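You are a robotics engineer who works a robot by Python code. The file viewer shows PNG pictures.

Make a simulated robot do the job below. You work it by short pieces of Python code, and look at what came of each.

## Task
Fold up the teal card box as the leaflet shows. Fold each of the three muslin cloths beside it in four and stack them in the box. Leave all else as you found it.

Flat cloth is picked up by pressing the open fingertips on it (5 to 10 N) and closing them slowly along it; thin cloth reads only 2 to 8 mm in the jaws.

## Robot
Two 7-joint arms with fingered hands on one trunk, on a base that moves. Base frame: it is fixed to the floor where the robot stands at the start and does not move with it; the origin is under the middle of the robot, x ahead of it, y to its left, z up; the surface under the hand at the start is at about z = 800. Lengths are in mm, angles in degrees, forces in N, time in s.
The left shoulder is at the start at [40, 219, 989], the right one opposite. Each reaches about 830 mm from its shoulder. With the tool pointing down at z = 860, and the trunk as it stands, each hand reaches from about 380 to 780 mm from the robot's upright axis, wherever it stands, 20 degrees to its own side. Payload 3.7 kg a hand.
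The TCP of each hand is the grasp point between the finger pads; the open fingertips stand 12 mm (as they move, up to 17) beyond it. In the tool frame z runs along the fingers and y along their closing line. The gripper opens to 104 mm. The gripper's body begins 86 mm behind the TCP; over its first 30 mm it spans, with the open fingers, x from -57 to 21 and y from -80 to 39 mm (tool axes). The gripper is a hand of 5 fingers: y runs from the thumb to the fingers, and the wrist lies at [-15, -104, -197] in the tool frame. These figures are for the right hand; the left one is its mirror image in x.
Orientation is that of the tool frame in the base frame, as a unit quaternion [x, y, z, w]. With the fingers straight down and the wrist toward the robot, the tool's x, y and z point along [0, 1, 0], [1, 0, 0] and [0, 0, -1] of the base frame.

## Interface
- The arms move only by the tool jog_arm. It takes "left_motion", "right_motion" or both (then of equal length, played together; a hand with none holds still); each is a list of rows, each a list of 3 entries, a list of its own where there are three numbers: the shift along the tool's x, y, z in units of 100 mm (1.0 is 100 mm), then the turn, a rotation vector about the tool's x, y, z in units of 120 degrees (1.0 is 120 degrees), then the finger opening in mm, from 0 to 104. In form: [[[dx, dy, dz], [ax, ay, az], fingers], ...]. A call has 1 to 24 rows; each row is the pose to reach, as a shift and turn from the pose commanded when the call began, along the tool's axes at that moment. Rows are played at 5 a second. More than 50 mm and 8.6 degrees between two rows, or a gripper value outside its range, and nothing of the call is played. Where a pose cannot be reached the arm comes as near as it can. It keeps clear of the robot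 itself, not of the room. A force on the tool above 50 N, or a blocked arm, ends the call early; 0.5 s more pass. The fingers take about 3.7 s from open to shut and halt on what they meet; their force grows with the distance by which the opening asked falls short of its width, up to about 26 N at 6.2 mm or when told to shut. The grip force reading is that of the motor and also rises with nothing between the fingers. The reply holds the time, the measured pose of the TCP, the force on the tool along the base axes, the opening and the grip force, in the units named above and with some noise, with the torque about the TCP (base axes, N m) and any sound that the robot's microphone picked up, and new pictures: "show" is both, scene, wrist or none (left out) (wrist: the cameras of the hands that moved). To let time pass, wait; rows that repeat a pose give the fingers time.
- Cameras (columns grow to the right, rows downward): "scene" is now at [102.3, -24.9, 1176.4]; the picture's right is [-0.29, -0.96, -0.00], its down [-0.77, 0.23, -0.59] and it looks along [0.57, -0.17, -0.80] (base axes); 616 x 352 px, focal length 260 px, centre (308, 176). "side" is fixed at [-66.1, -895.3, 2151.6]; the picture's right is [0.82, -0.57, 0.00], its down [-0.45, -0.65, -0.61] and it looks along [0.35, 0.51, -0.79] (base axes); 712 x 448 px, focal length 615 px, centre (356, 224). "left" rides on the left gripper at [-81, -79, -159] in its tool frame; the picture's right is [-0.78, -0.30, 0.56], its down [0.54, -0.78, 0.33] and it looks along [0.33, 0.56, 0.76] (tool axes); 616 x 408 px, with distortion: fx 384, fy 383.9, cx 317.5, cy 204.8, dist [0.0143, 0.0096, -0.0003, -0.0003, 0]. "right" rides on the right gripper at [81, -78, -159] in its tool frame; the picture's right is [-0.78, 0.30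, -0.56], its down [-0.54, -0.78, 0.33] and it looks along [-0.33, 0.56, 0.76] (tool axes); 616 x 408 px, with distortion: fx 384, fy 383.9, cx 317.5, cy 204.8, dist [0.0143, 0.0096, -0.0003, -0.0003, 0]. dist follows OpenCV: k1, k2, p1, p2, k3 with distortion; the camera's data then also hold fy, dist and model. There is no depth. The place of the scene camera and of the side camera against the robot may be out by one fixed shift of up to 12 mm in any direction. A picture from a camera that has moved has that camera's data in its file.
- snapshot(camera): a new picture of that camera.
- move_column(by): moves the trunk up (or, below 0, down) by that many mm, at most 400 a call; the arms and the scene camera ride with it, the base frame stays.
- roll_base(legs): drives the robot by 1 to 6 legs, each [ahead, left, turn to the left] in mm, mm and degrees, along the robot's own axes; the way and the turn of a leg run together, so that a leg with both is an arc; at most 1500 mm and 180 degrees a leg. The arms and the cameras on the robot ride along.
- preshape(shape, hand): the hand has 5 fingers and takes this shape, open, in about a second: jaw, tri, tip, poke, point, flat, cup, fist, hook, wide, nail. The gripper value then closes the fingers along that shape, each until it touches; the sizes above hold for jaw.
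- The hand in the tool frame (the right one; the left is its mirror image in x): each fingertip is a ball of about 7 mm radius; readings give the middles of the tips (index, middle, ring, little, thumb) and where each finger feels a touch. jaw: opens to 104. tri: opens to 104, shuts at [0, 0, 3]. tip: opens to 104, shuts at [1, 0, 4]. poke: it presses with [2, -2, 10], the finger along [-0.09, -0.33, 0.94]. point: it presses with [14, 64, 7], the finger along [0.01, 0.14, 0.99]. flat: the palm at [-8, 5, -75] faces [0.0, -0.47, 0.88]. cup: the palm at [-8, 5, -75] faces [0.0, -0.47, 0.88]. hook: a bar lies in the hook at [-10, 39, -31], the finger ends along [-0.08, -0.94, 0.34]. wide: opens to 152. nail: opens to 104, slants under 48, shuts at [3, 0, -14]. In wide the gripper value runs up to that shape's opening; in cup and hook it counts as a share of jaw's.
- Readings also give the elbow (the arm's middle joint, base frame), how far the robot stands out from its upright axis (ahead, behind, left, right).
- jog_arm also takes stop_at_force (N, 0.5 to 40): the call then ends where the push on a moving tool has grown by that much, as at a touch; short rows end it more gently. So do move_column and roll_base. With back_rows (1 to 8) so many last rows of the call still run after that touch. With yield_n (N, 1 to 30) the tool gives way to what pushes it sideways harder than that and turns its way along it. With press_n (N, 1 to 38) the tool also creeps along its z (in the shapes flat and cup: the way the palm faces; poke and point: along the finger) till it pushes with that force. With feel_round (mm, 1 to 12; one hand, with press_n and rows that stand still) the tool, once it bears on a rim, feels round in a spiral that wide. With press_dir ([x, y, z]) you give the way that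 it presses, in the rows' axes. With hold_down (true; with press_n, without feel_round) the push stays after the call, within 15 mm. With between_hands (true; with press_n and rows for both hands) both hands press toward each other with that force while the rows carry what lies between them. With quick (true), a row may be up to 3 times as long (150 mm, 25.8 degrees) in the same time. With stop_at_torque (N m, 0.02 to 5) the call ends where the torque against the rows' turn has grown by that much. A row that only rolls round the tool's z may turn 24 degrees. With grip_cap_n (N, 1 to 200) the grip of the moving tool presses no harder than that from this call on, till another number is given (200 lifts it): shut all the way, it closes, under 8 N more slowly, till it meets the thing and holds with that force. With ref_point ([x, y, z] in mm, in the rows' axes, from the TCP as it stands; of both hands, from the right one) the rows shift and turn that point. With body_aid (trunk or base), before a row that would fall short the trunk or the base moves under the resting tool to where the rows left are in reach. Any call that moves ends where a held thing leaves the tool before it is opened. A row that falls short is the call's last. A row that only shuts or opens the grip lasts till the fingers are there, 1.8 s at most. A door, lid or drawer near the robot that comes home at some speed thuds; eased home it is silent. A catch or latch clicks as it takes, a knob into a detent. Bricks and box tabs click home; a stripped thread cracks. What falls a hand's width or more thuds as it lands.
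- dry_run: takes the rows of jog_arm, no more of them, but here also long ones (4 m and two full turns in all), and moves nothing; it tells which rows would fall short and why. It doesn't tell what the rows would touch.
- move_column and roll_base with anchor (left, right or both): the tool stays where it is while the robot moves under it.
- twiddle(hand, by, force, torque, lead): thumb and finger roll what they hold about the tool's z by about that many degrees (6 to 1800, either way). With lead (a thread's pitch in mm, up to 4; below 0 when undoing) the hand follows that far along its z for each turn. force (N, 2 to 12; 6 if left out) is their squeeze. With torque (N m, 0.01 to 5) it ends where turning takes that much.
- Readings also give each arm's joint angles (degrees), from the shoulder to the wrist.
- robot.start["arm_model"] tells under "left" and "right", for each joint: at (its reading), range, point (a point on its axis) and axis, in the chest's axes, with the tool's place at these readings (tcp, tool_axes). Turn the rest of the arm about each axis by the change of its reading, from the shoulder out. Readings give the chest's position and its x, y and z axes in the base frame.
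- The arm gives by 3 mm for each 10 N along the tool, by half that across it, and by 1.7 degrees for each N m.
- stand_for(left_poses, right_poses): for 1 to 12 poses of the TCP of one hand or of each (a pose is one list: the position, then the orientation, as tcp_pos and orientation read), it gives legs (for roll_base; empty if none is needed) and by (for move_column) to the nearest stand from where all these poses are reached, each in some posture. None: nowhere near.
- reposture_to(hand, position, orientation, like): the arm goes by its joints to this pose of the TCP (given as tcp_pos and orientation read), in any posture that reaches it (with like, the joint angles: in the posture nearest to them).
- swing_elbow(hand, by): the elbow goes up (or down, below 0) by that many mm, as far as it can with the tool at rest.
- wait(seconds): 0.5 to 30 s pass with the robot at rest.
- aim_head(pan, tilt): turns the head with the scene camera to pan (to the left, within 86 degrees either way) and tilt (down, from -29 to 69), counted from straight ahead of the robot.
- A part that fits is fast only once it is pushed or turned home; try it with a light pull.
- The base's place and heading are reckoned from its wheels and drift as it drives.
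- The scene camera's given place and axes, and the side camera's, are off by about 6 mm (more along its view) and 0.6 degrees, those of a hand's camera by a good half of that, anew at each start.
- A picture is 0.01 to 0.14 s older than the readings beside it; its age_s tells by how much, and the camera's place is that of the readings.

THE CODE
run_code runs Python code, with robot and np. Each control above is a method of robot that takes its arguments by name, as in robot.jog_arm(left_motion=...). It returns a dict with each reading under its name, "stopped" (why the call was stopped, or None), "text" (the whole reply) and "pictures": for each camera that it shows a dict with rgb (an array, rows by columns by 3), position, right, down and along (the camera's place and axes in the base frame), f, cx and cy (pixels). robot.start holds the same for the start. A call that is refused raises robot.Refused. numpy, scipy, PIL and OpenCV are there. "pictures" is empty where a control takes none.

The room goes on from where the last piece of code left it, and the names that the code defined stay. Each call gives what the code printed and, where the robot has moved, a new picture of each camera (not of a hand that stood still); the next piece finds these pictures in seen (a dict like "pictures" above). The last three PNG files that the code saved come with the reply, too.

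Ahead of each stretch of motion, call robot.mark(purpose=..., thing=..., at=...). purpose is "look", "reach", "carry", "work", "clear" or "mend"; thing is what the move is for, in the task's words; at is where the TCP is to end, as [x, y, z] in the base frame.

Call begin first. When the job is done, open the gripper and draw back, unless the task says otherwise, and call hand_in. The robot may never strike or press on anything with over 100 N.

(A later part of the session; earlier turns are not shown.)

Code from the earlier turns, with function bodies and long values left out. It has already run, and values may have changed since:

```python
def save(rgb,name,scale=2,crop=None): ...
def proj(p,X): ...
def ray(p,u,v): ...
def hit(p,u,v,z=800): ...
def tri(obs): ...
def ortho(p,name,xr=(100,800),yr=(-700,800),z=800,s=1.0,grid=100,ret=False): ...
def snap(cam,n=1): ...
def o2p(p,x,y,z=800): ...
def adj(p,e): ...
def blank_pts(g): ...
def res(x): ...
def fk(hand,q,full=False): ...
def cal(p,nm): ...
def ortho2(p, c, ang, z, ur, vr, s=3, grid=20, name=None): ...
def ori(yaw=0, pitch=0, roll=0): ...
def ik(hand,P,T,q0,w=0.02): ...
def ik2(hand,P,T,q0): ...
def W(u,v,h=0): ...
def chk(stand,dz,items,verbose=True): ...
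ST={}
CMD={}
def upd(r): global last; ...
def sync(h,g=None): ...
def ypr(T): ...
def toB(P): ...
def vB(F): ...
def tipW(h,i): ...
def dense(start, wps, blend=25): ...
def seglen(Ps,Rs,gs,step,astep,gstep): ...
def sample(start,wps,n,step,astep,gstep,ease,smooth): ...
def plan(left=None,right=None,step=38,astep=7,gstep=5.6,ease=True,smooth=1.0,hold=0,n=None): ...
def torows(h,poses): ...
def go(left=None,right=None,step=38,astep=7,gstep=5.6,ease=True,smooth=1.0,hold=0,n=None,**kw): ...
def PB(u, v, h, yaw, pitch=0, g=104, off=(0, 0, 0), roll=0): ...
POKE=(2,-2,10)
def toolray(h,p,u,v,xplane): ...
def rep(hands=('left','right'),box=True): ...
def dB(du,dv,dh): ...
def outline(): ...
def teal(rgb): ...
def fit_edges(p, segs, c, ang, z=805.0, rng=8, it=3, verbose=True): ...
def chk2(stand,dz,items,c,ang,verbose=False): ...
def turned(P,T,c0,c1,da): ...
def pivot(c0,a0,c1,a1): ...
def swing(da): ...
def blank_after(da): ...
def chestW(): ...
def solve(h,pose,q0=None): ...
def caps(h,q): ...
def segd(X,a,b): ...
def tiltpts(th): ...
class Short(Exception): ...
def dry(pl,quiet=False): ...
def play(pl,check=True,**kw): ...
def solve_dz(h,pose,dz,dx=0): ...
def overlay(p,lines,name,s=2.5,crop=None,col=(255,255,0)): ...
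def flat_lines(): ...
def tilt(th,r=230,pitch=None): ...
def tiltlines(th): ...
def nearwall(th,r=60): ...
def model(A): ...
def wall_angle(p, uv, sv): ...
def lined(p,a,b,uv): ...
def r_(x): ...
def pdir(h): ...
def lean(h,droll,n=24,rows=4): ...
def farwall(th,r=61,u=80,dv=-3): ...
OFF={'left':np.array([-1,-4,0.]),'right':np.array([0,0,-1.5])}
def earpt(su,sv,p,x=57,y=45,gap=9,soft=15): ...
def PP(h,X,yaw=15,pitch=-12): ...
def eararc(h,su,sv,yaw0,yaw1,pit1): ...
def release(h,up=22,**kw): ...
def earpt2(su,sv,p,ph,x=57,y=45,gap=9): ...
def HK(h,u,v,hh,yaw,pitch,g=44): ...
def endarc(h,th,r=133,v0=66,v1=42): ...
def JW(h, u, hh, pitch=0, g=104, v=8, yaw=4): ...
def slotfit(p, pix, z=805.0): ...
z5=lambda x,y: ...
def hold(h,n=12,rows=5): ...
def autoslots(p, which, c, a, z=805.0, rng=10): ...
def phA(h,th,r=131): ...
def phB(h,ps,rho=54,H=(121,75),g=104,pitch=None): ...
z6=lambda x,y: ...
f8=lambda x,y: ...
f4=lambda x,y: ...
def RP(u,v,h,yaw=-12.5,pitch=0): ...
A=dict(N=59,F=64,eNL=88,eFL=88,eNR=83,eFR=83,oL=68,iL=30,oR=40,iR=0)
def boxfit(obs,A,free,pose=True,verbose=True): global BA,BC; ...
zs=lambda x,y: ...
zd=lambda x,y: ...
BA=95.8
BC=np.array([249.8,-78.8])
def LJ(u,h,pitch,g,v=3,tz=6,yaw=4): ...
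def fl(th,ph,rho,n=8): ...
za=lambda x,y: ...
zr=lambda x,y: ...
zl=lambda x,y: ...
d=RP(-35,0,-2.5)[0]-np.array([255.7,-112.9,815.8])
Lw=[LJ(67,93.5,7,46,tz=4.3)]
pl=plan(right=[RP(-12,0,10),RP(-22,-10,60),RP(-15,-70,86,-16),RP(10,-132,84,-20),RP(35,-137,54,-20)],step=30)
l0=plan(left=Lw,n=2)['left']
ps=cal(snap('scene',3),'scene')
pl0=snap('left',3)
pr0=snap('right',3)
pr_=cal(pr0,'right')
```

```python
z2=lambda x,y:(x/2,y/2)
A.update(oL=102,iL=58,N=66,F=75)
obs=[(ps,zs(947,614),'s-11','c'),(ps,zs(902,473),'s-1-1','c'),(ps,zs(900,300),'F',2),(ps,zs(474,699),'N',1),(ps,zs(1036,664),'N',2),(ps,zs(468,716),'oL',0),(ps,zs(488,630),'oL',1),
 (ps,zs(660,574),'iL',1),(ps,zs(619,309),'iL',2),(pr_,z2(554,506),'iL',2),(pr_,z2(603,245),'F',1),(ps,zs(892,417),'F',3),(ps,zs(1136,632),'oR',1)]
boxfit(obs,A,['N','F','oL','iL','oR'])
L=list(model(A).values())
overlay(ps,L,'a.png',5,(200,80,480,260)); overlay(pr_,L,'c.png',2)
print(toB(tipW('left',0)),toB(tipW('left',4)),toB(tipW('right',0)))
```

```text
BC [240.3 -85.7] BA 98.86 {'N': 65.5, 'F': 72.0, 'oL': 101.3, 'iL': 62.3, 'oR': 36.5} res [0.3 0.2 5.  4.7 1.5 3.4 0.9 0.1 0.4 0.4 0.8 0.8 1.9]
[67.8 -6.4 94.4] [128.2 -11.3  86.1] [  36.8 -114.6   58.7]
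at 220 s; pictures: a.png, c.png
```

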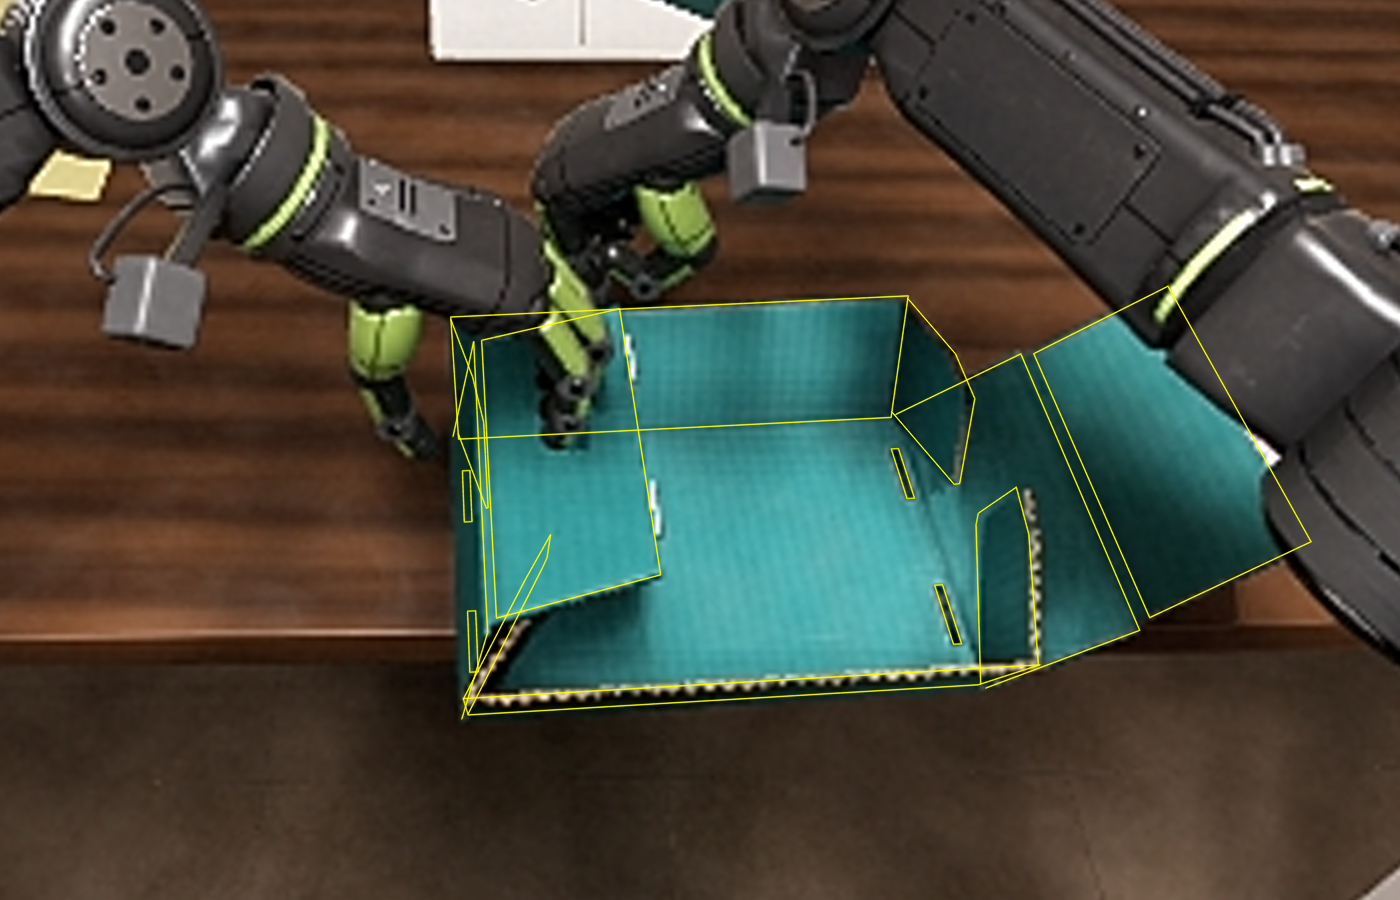

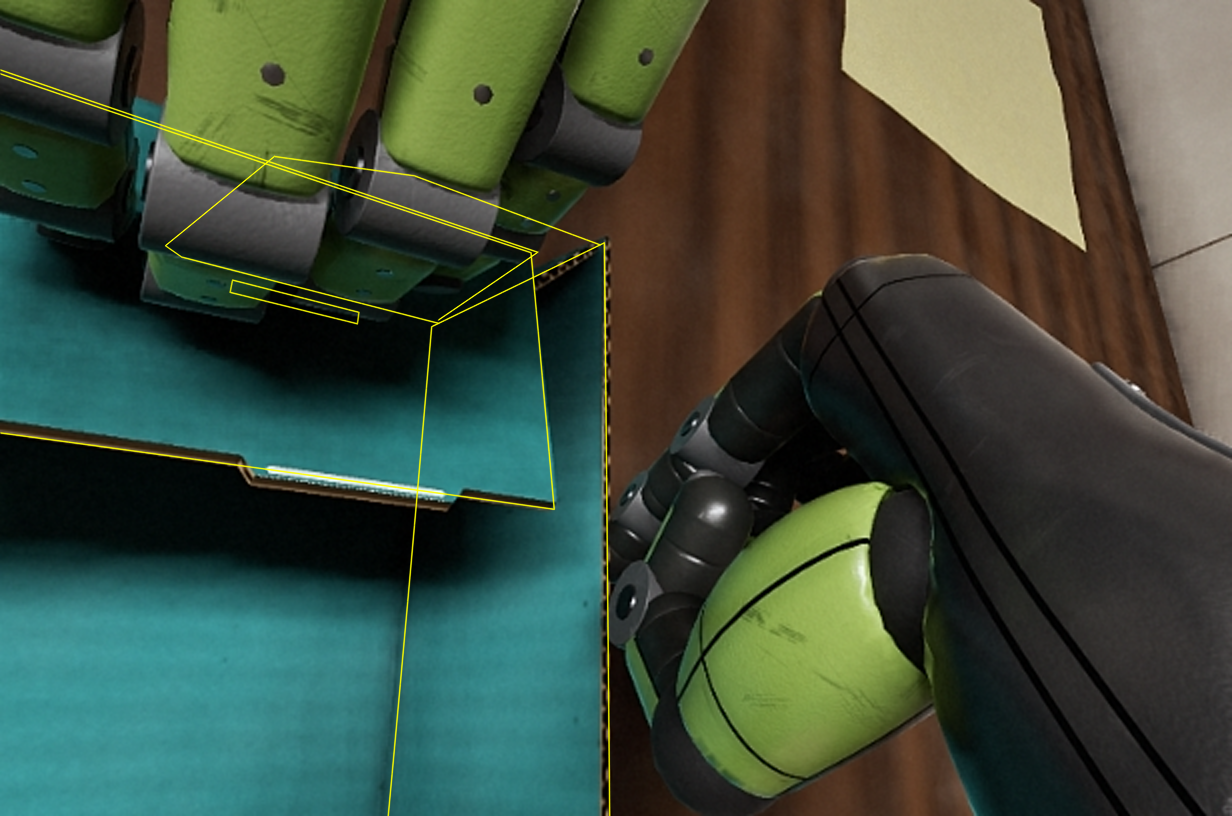

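```python
def LI(u,v,h,yaw,pitch,g,roll=0,o=None):
    o=OFF['left'] if o is None else o; return PB(u+o[0],v+o[1],h+o[2],yaw,pitch,g,(-6.3,7+g/2,4),roll)
print(toB(CMD['left'][0]+CMD['left'][1]@np.array([-6.3,30,4])),ypr(CMD['left'][1])[0]-BA)
Lw=[LI(72,-3,95,-165,2,52),LI(68,3,96,-135,0,76,o=(-4,-3,-1)),LI(63,15,97,-90,1,104,o=(-3,-3,-.5))]
Rw=[RP(42,-129,54,-23),RP(55,-131,54,-23)]
pl=plan(left=Lw,astep=6); n=len(pl['left']); r0=plan(right=Rw,n=4)['right']; pl['right']=r0+[r0[-1]]*(n-4)
for p in pl['left']: print(toB(p[0]+p[1]@np.array([-6.3,7+p[2]/2,4])),toB(p[0]+p[1]@np.array([0,-8-p[2]/2,2])))
print(dry(pl))
for q in [LI(63,15,97,-90,18,104),LI(63,-14,86,-90,13,104),LI(68,-14,70,-90,6,104)]: print(solve('left',q))
```

```text
[67.2 -5.5 92.8] -179.06121331396466
[66.9 -5.5 93.1] [129.6  -7.1  88.8]
[66.8 -5.6 93.6] [131.7  -0.6  91.3]
[66.5 -5.1 93.8] [133.2   7.   93.5]
[65.  -4.  94.3] [134.5  16.6  94.3]
[63.8 -2.6 94.5] [135.   27.3  94.9]
[63.2 -1.6 94.7] [134.9  38.2  95.6]
[63.2 -0.7 94.9] [134.1  49.3  96.3]
[62.7 -0.  94.9] [131.3  60.4  96.9]
[61.2  0.8 95.2] [125.5  70.9  97. ]
[59.3  1.6 95.3] [118.   81.1  96.9]
[58.1  2.6 95.5] [109.8  91.1  96.8]
[57.5  3.9 95.7] [101.1 100.8  96.8]
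[57.5  5.6 95.9] [ 91.8 110.1  96.7]
[58.1  7.8 96.2] [ 81.9 118.9  96.6]
[59.2 10.4 96.4] [ 71.6 127.1  96.5]
[60.  12.  96.5] [ 66.3 131.   96.4]
dry: every row is in reach
True
(array([  64.1,   12.1,  -86.6,  117.9,   10.1, -109.1,   91.5]), np.float64(0.0221333026290408))
(array([  67.4,   13.5,  -85.1,  111.8,   18.6, -102.2,   90.5]), np.float64(0.01362360717032731))
(array([ 74.7,  15. , -89.8, 109.4,  31.9, -96.4,  94.8]), np.float64(0.028506649818482405))
at 220 s; pictures: scene, side
```

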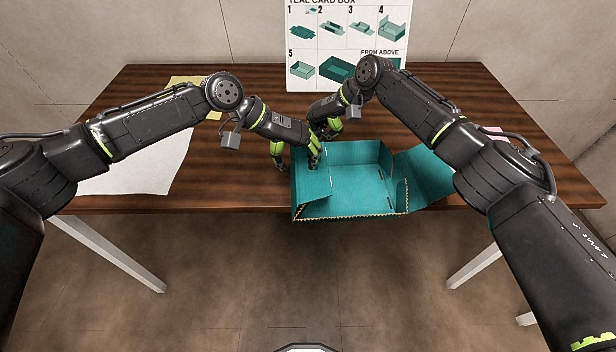

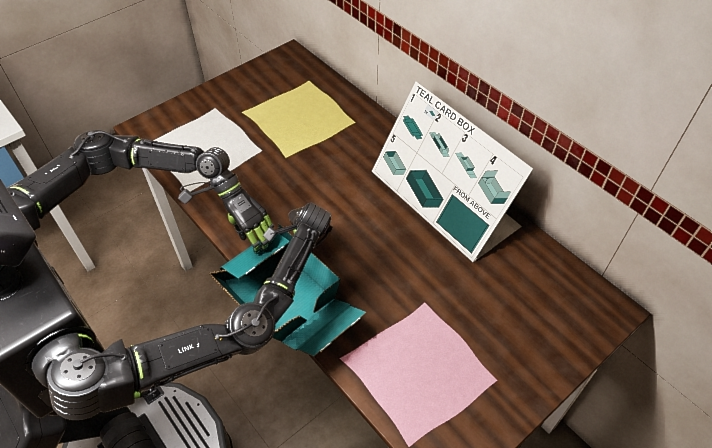

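```python
def curve(f,keys,m=6):
    K=np.array(keys,float); out=[]
    for a,b in zip(K[:-1],K[1:]):
        for t in np.arange(1,m+1)/m: out.append(f(*(a+(b-a)*t)))
    return out
LT=lambda u,v,h,yaw,pitch,g,roll=0:LI(u,v,h,yaw,pitch,g,roll,o=(0,0,0))   # told coordinates
Lw=curve(LT,[(67.2,-5.5,92.8,-179,7,46),(67,-5.5,93.5,-165,2,52),(64,1,95,-135,0,76),(60,12,96.5,-90,1,104)])
pl=plan(left=Lw,astep=6,smooth=0); n=len(pl['left']); r0=plan(right=Rw,n=3)['right']; pl['right']=r0+[r0[-1]]*(n-3)
robot.mark(purpose='reach',thing='teal card box: near long wall (thumb), flap kept down',at=[float(x) for x in Lw[-1][0]])
play(pl); rep()
ps=cal(snap('scene',3),'scene'); A.update(F=66)
overlay(ps,list(model(A).values())+[[tipW('left',i)] for i in (0,1,4)],'a.png',5,(200,80,480,260))
```

```text
t 224.8 | stopped:  | left_touch: [[-10.0, 53.5, 11.1], -, -, -, -]
 L P[160.3 -30.9 904. ] ypr[9.2 1.2 0.2] g101.7 gf0.1 | box: idx[60.9 20.6 94.4] th[ 66.  129.3  96.3] F[0.9 0.4 1.9]
 R P[363.   -8.9 866.6] ypr[76.2 -0.5 -0.1] g0.0 gf0.1 | box: idx[  58.3 -130.    58.5] th[  56.8 -125.8  102.9] F[-0.6 -0.1 -0.1]
at 225 s; pictures: scene, right, left, side, a.png
```

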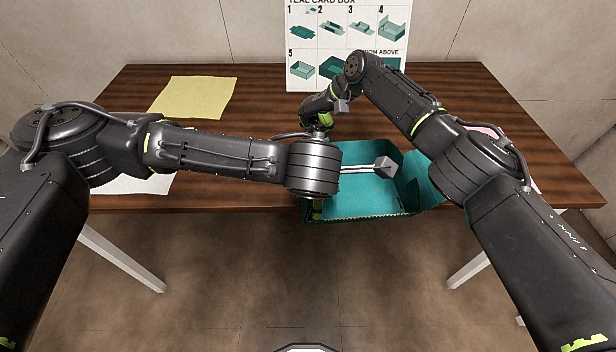

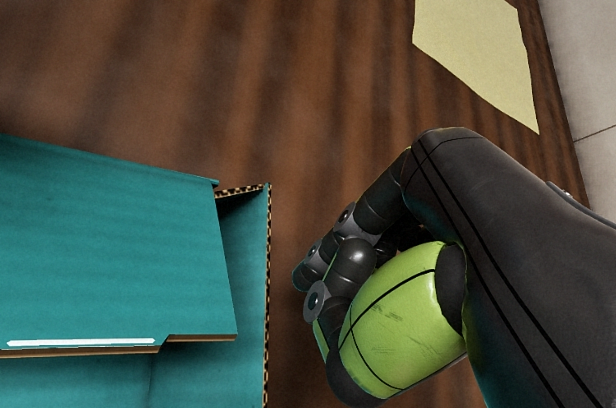

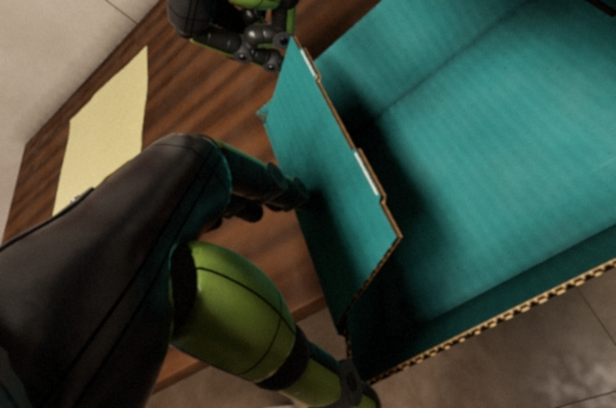

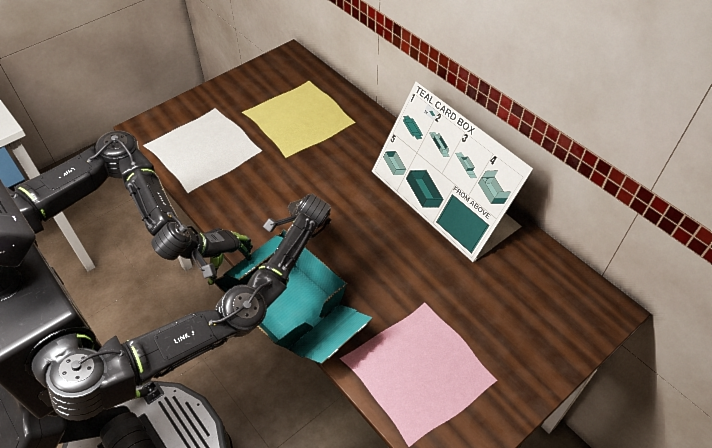

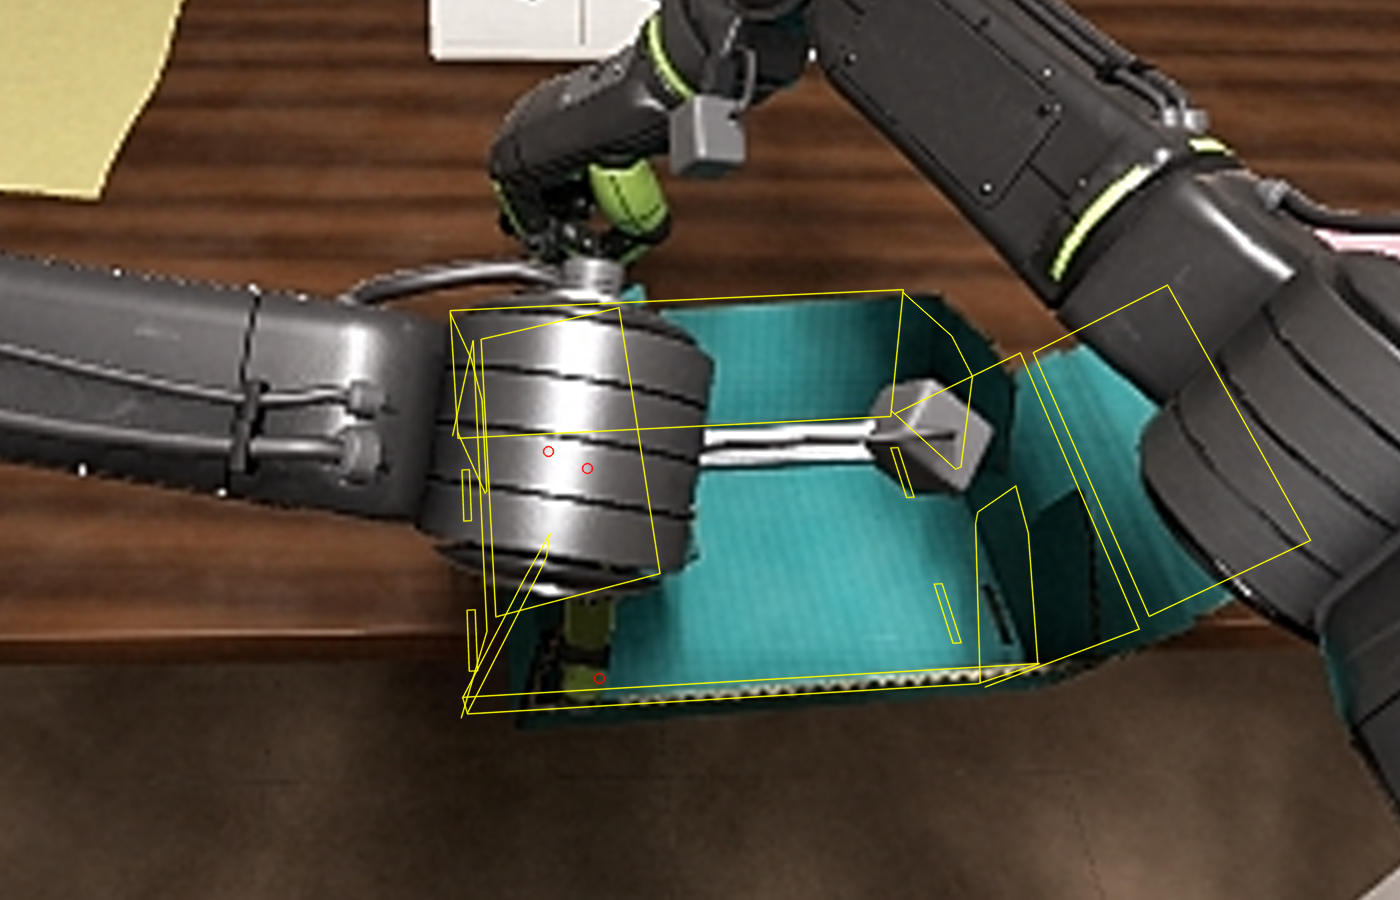

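```python
ps=cal(snap('scene',3),'scene'); pd=cal(snap('side',3),'side'); pl0=snap('left',3); pr0=snap('right',3); pr_=cal(pr0,'right')
save(ps['rgb'],'a.png',5,(220,80,500,260)); save(pd['rgb'],'c.png',5,(170,160,420,380)); save(np.vstack([pl0['rgb'],pr0['rgb']]),'b.png',1.5)
```

```text
at 225 s; pictures: a.png, c.png, b.png
```

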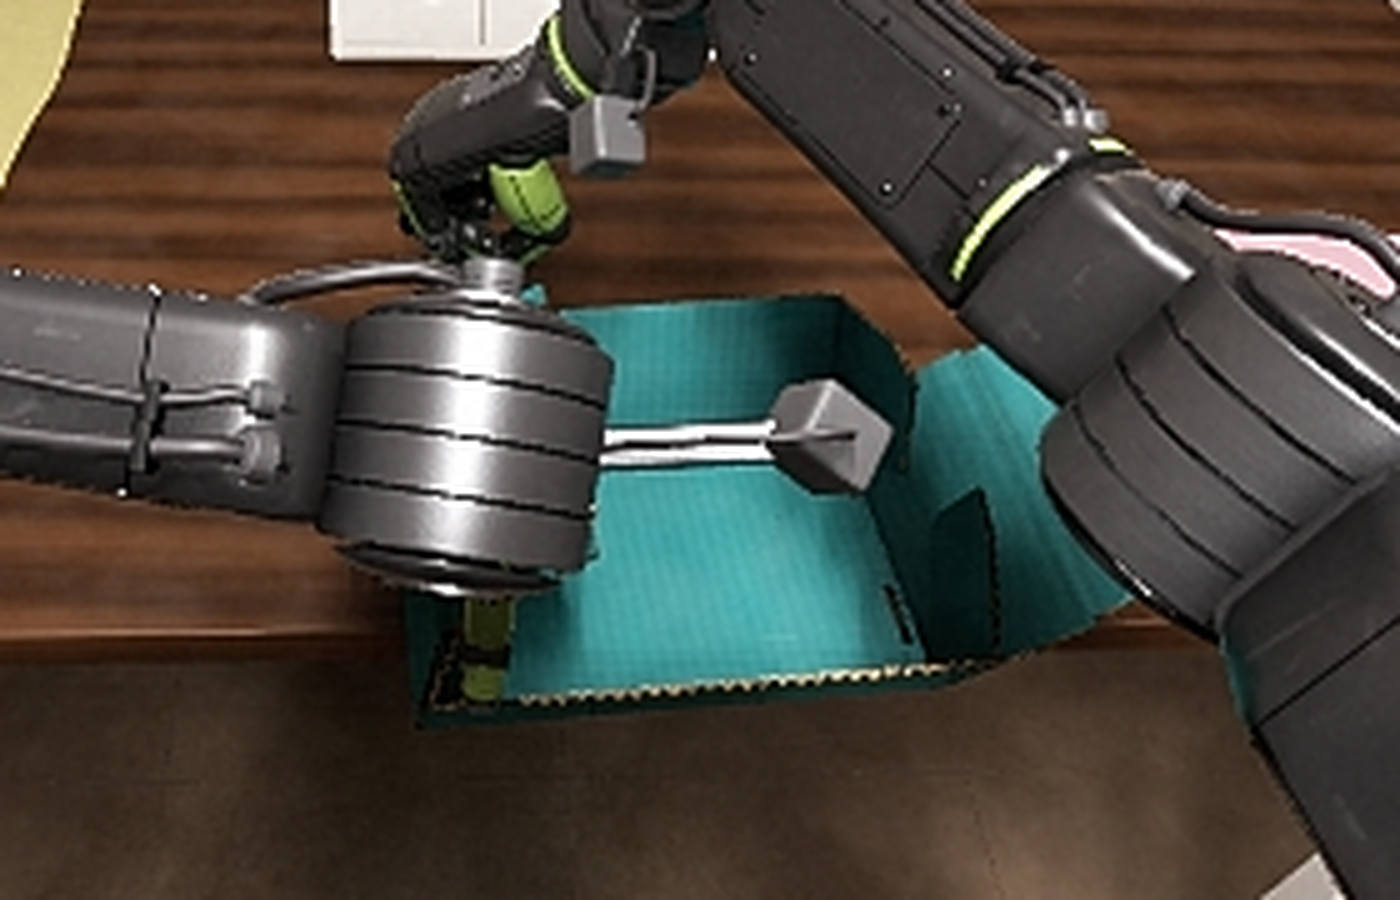

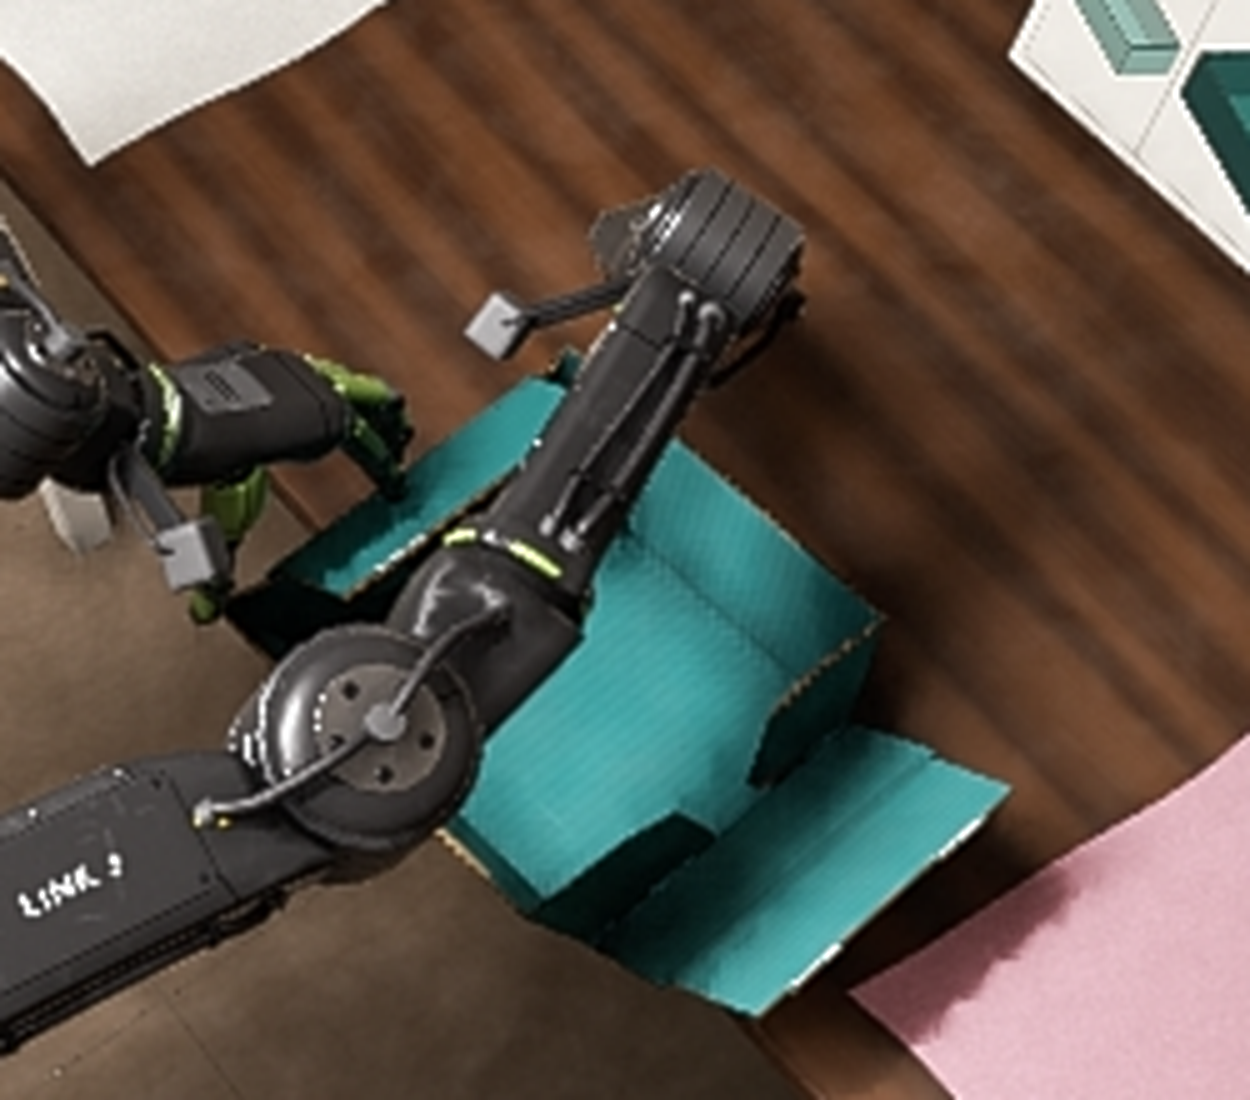

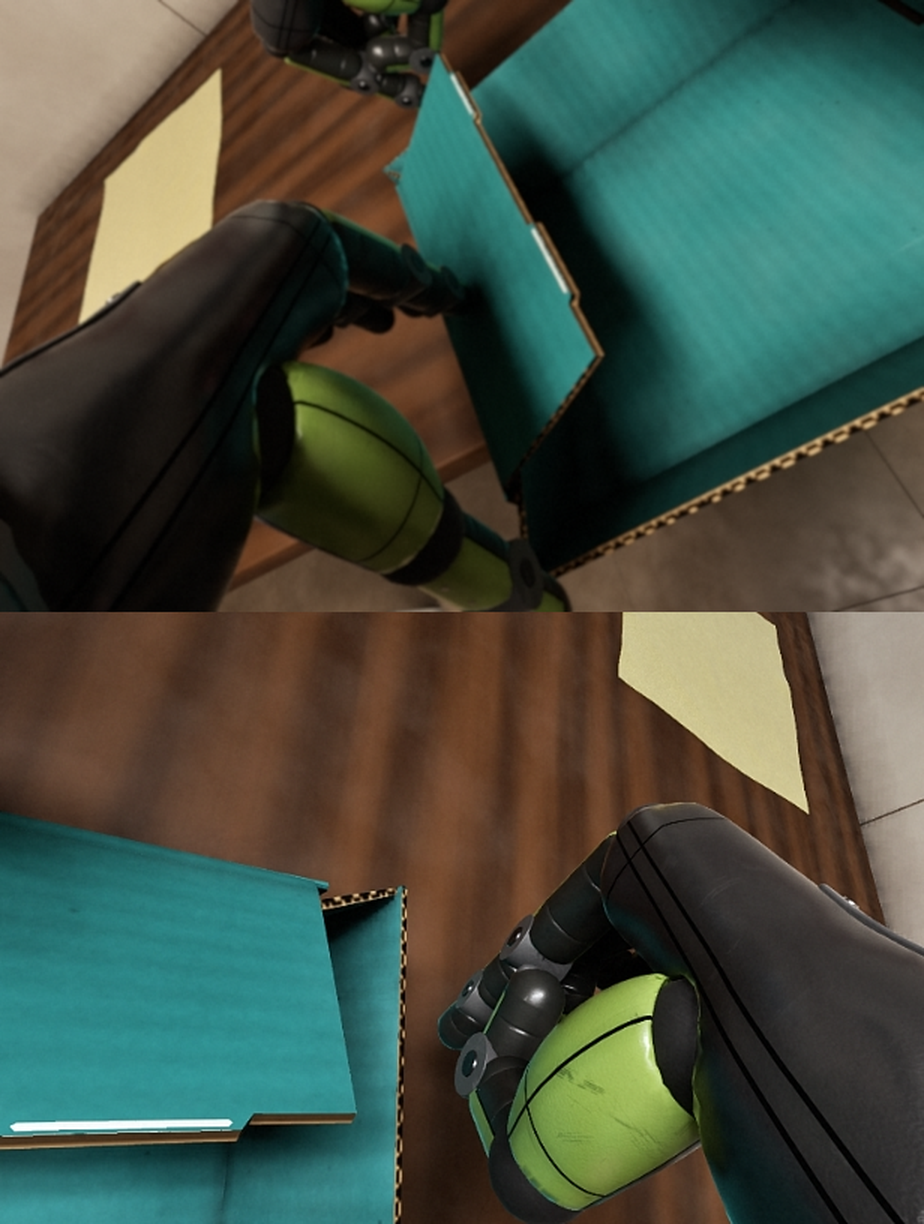

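```python
zs2=lambda x,y:(220+x/5,80+y/5); zL=lambda x,y:(x/1.5,y/1.5); zR=lambda x,y:(x/1.5,y/1.5-408)
A.update(oL=97,iL=50,N=62,F=62); BC=BC+np.array([0,-22.])
obs=[(ps,zs2(899,613),'s-11','c'),(ps,zs2(841,296),'F',2),(pd,zd(884,622),'F',2),(ps,zs2(428,706),'N',1),(pd,zd(226,603),'N',1),(ps,zs2(996,663),'N',2),(ps,zs2(420,729),'oL',0),
 (pr_,zR(355,1121),'iL',2),(ps,zs2(538,286),'iL',2),(pr_,zR(401,892),'F',1),(pr_,zR(326,888),'oL',2),(pd,zd(1010,790),'iR',2),(pd,zd(757,1017),'iR',1),(pd,zd(569,348),'F',1)]
boxfit(obs,A,['N','F','oL','iL','oR'])
L=list(model(A).values())+[[tipW('left',i)] for i in (0,1,4)]
overlay(pl0,L,'a.png',2); overlay(pd,L,'c.png',5,(170,160,420,380))
print(toB(tipW('left',0)),toB(tipW('left',4)),toB(tipW('right',0)), ST['left']['tips'])
for u in(120,0,-120): p=W(u,0); print('edge v',p[0]-(186-.098*p[1]))
```

```text
BC [ 239.4 -111. ] BA 100.07 {'N': 66.5, 'F': 67.2, 'oL': 97.0, 'iL': 51.6, 'oR': 36.2} res [0.4 4.1 1.5 0.6 9.  3.7 0.6 1.2 1.4 0.8 0.5 0.6 1.6 4.1]
[86.  14.1 94.4] [ 93.4 122.7  96.3] [  80.2 -136.5   58.5] [[ -5.9  49.8   5.6]
 [ 10.9  58.9   3.5]
 [ 27.7  60.1   0.7]
 [ 43.   57.1 -19.3]
 [ -0.2 -58.8   1.5]]
edge v 33.14165621365663
edge v 42.53598019287557
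edge v 51.93030417209445
at 225 s; pictures: a.png, c.png
```

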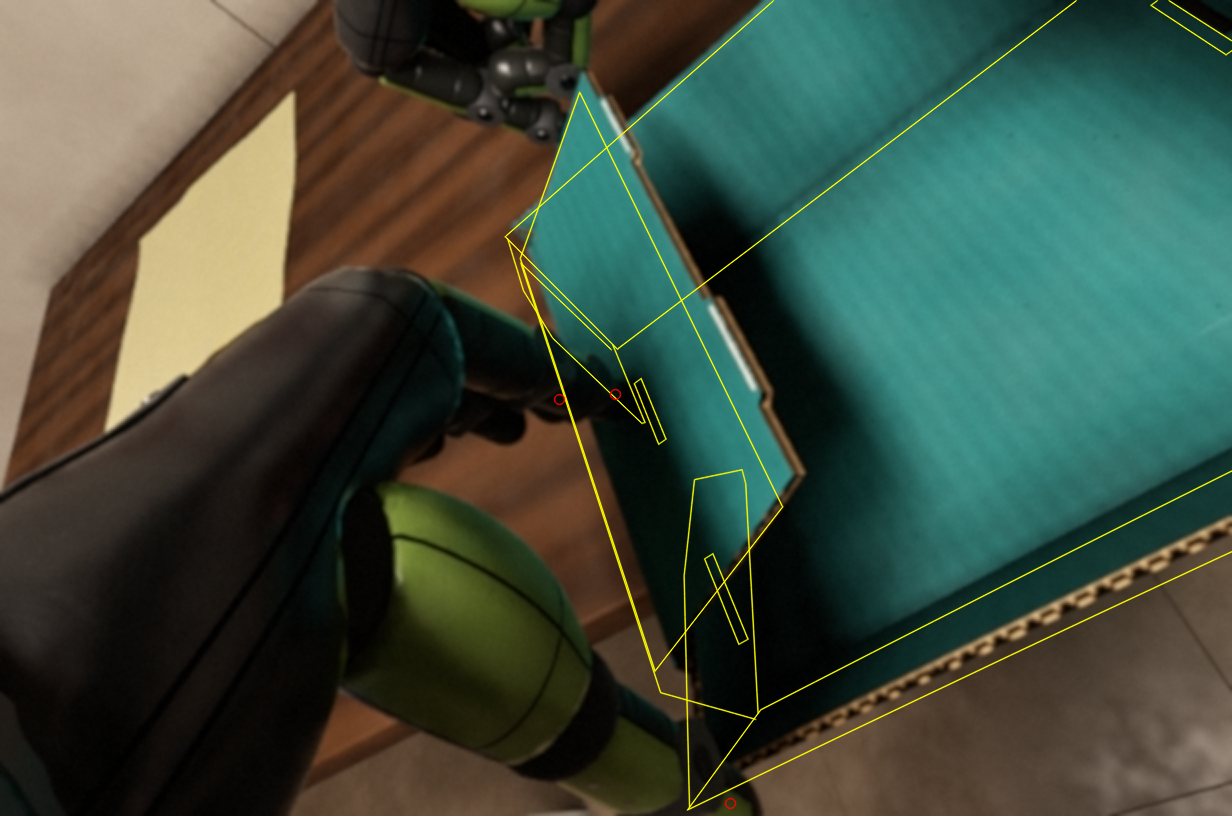

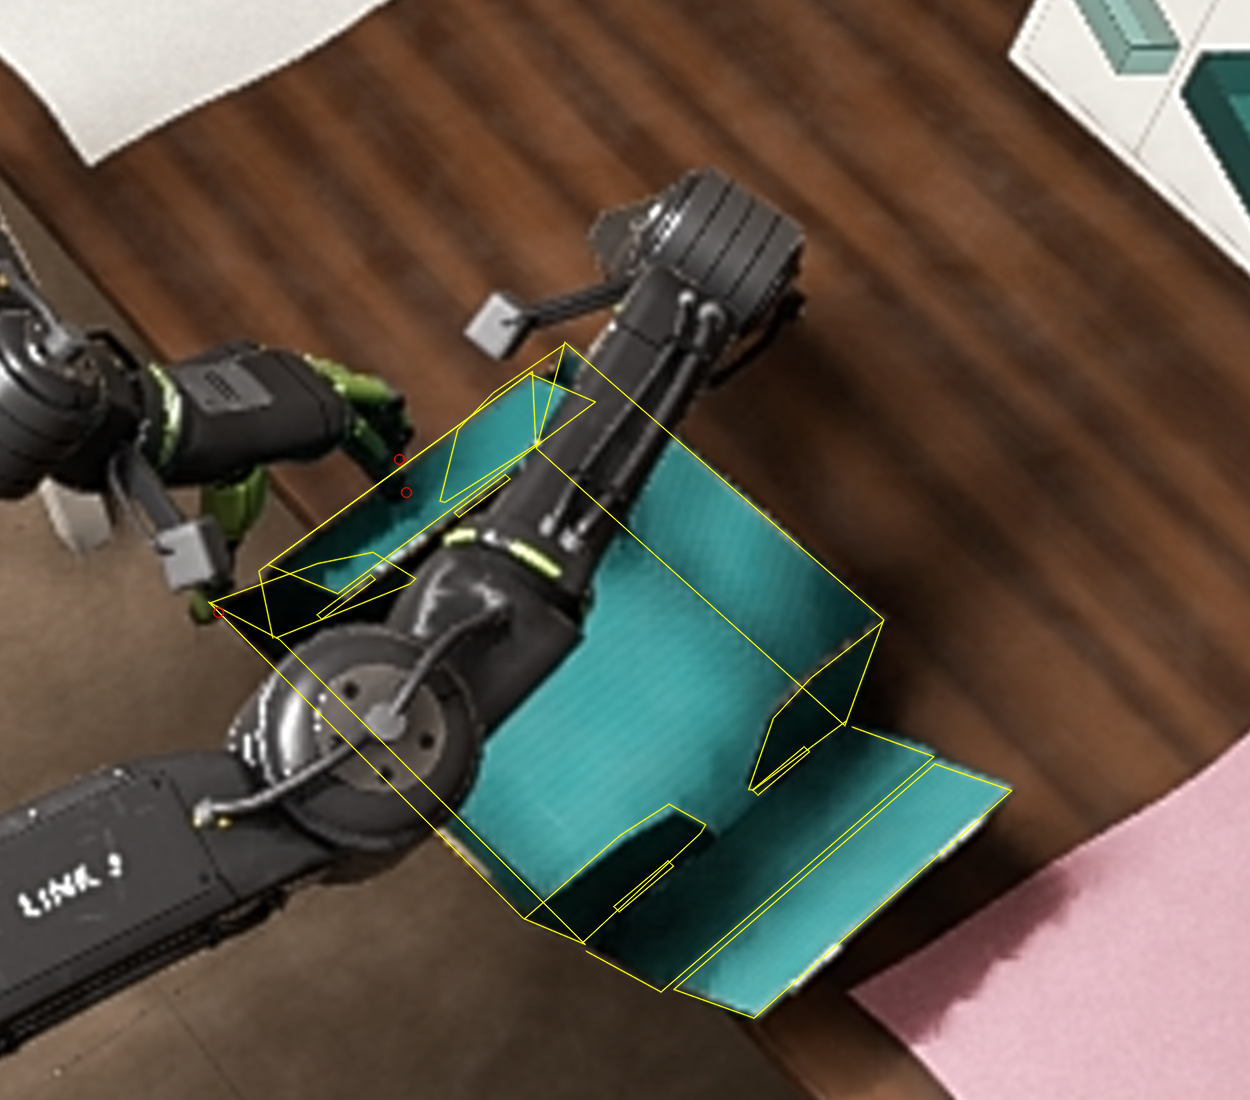

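```python
X,e=tri([(ps,*zs2(528,197)),(pr_,*zR(590,1080))]); print('thenar tool',ST['right']['T'].T@(X-ST['right']['P']),e,'box',toB(X))
X,e=tri([(ps,*zs2(500,250)),(pr_,*zR(474,1062))]); print('thumb joint tool',ST['right']['T'].T@(X-ST['right']['P']),e,'box',toB(X))
print(ST['right']['tips'])
for yw in(-23,-12,-4):
    q=RP(80,-97,54,yw); print(yw,solve('right',q),solve('right',RP(80,-130,54,yw))[1],toB(q[0]+q[1]@np.array([5,-38,-62])))
```

```text
thenar tool [ 14.6 -34.3 -81.5] [np.float64(0.3), np.float64(0.3)] box [  54.  -112.5  143.4]
thumb joint tool [ 17.  -24.2 -46. ] [np.float64(2.4), np.float64(2.4)] box [  64.  -114.3  107.7]
[[  3.3   0.    3.1]
 [ -8.3  -4.1 -46.6]
 [-25.6  -6.9 -55.3]
 [-36.6  -8.6 -60.9]
 [  6.6  -3.3 -41.3]]
-23 (array([ 70.7,  15. , -64.2,  57.3,  85.5, -66.2, -38.9]), np.float64(0.002193732281809103)) 0.0004240233648212123 [ 48.  -80.2 124.5]
-12 (array([ 72.2,  11.1, -62.6,  47.9,  90.8, -72.2, -55.1]), np.float64(0.0007817521816978769)) 0.0066608236066102 [ 45.4 -86.6 124.5]
-4 (array([ 73.9,   7.2, -61.4,  39.2,  93.2, -77.3, -66.8]), np.float64(0.0011678675944158383)) 7.245017626353841 [ 44.3 -91.5 124.5]
at 225 s; pictures: none, as the robot has not moved
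```

```python
LA=lambda u,v,h,yaw,pitch,g=104,roll=0:PB(u,v,h,yaw,pitch,g,(-5.9,49.8,5.6),roll)
y0=ypr(CMD['left'][1])[0]-BA; X0=toB(CMD['left'][0]+CMD['left'][1]@np.array([-5.9,49.8,5.6])); print(y0,X0)
Lw=curve(LA,[(*X0,y0,1),(X0[0],19,X0[2],y0,11),(X0[0],19,X0[2],y0,19)])
Rw=[RP(88,-128,56,-16)]
robot.mark(purpose='reach',thing='teal card box: both long walls',at=[float(x) for x in Lw[-1][0]])
go(left=Lw,right=Rw,astep=4.5,smooth=0); rep()
ps=cal(snap('scene',2),'scene'); save(ps['rgb'],'a.png',5,(220,80,500,260))
```

```text
-91.20450338319776 [85.5 14.6 94.7]
t 227.2 | stopped:  | left_touch: [[-11.6, 58.9, 4.3], -, -, -, -]
 L P[157.1 -31.  887.7] ypr[ 9.2 19.   0. ] g101.5 gf0.0 | box: idx[ 86.7   9.6 100.1] th[ 93.7 122.2  62.1] F[0.7 0.1 1.3]
 R P[352.1   0.5 868.3] ypr[84.3 -0.5 -0. ] g0.0 gf0.1 | box: idx[  90.9 -127.3   60.2] th[  89.  -123.3  104.6] F[-0.6 -0.4  0. ]
at 227 s; pictures: scene, right, left, side, a.png
```

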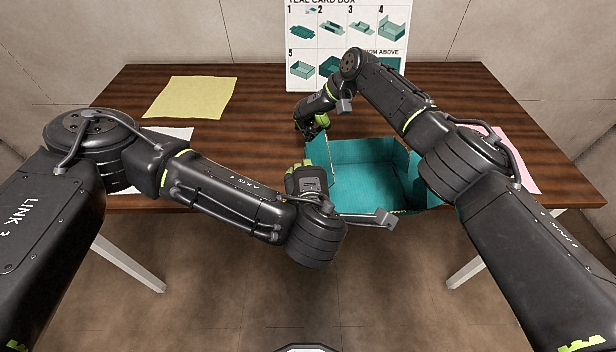

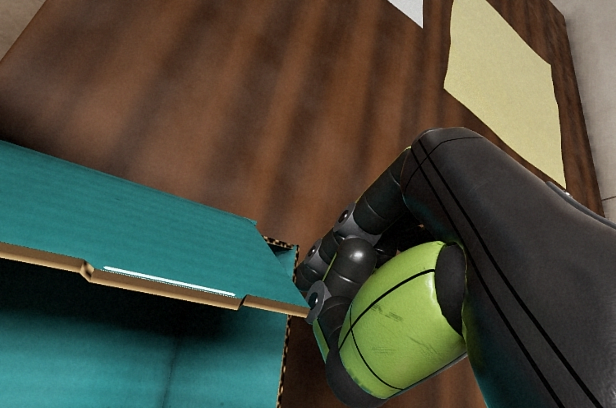

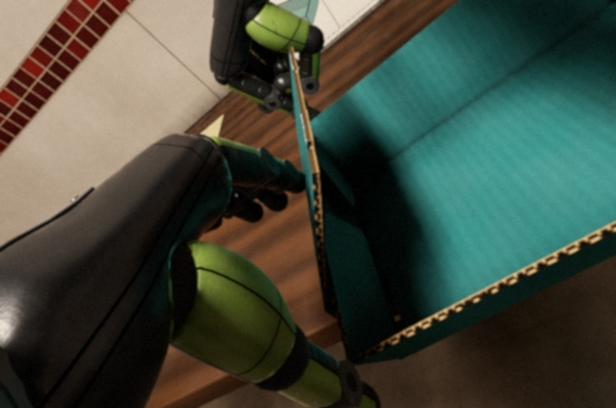

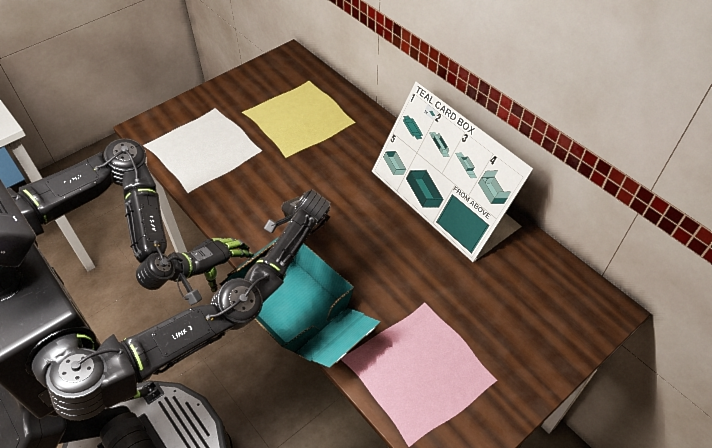

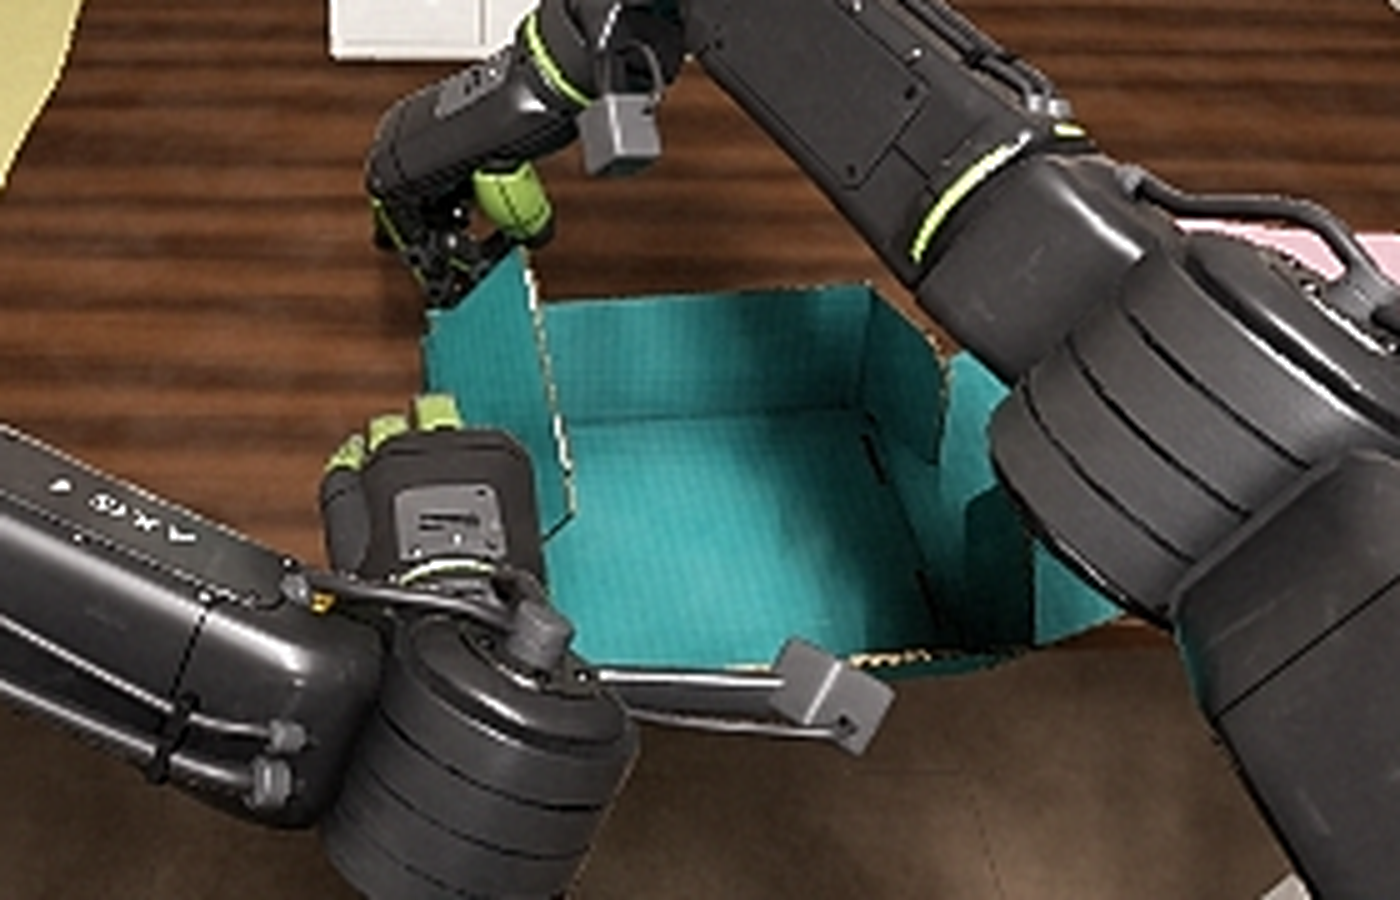

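```python
ps=cal(snap('scene',3),'scene'); pd=cal(snap('side',3),'side'); pl0=snap('left',3); pr0=snap('right',3); pr_=cal(pr0,'right')
save(ps['rgb'],'a.png',5,(220,80,500,260)); save(pd['rgb'],'c.png',5,(170,160,420,380)); save(np.vstack([pl0['rgb'],pr0['rgb']]),'b.png',1.5)
```

```text
at 227 s; pictures: a.png, c.png, b.png
```

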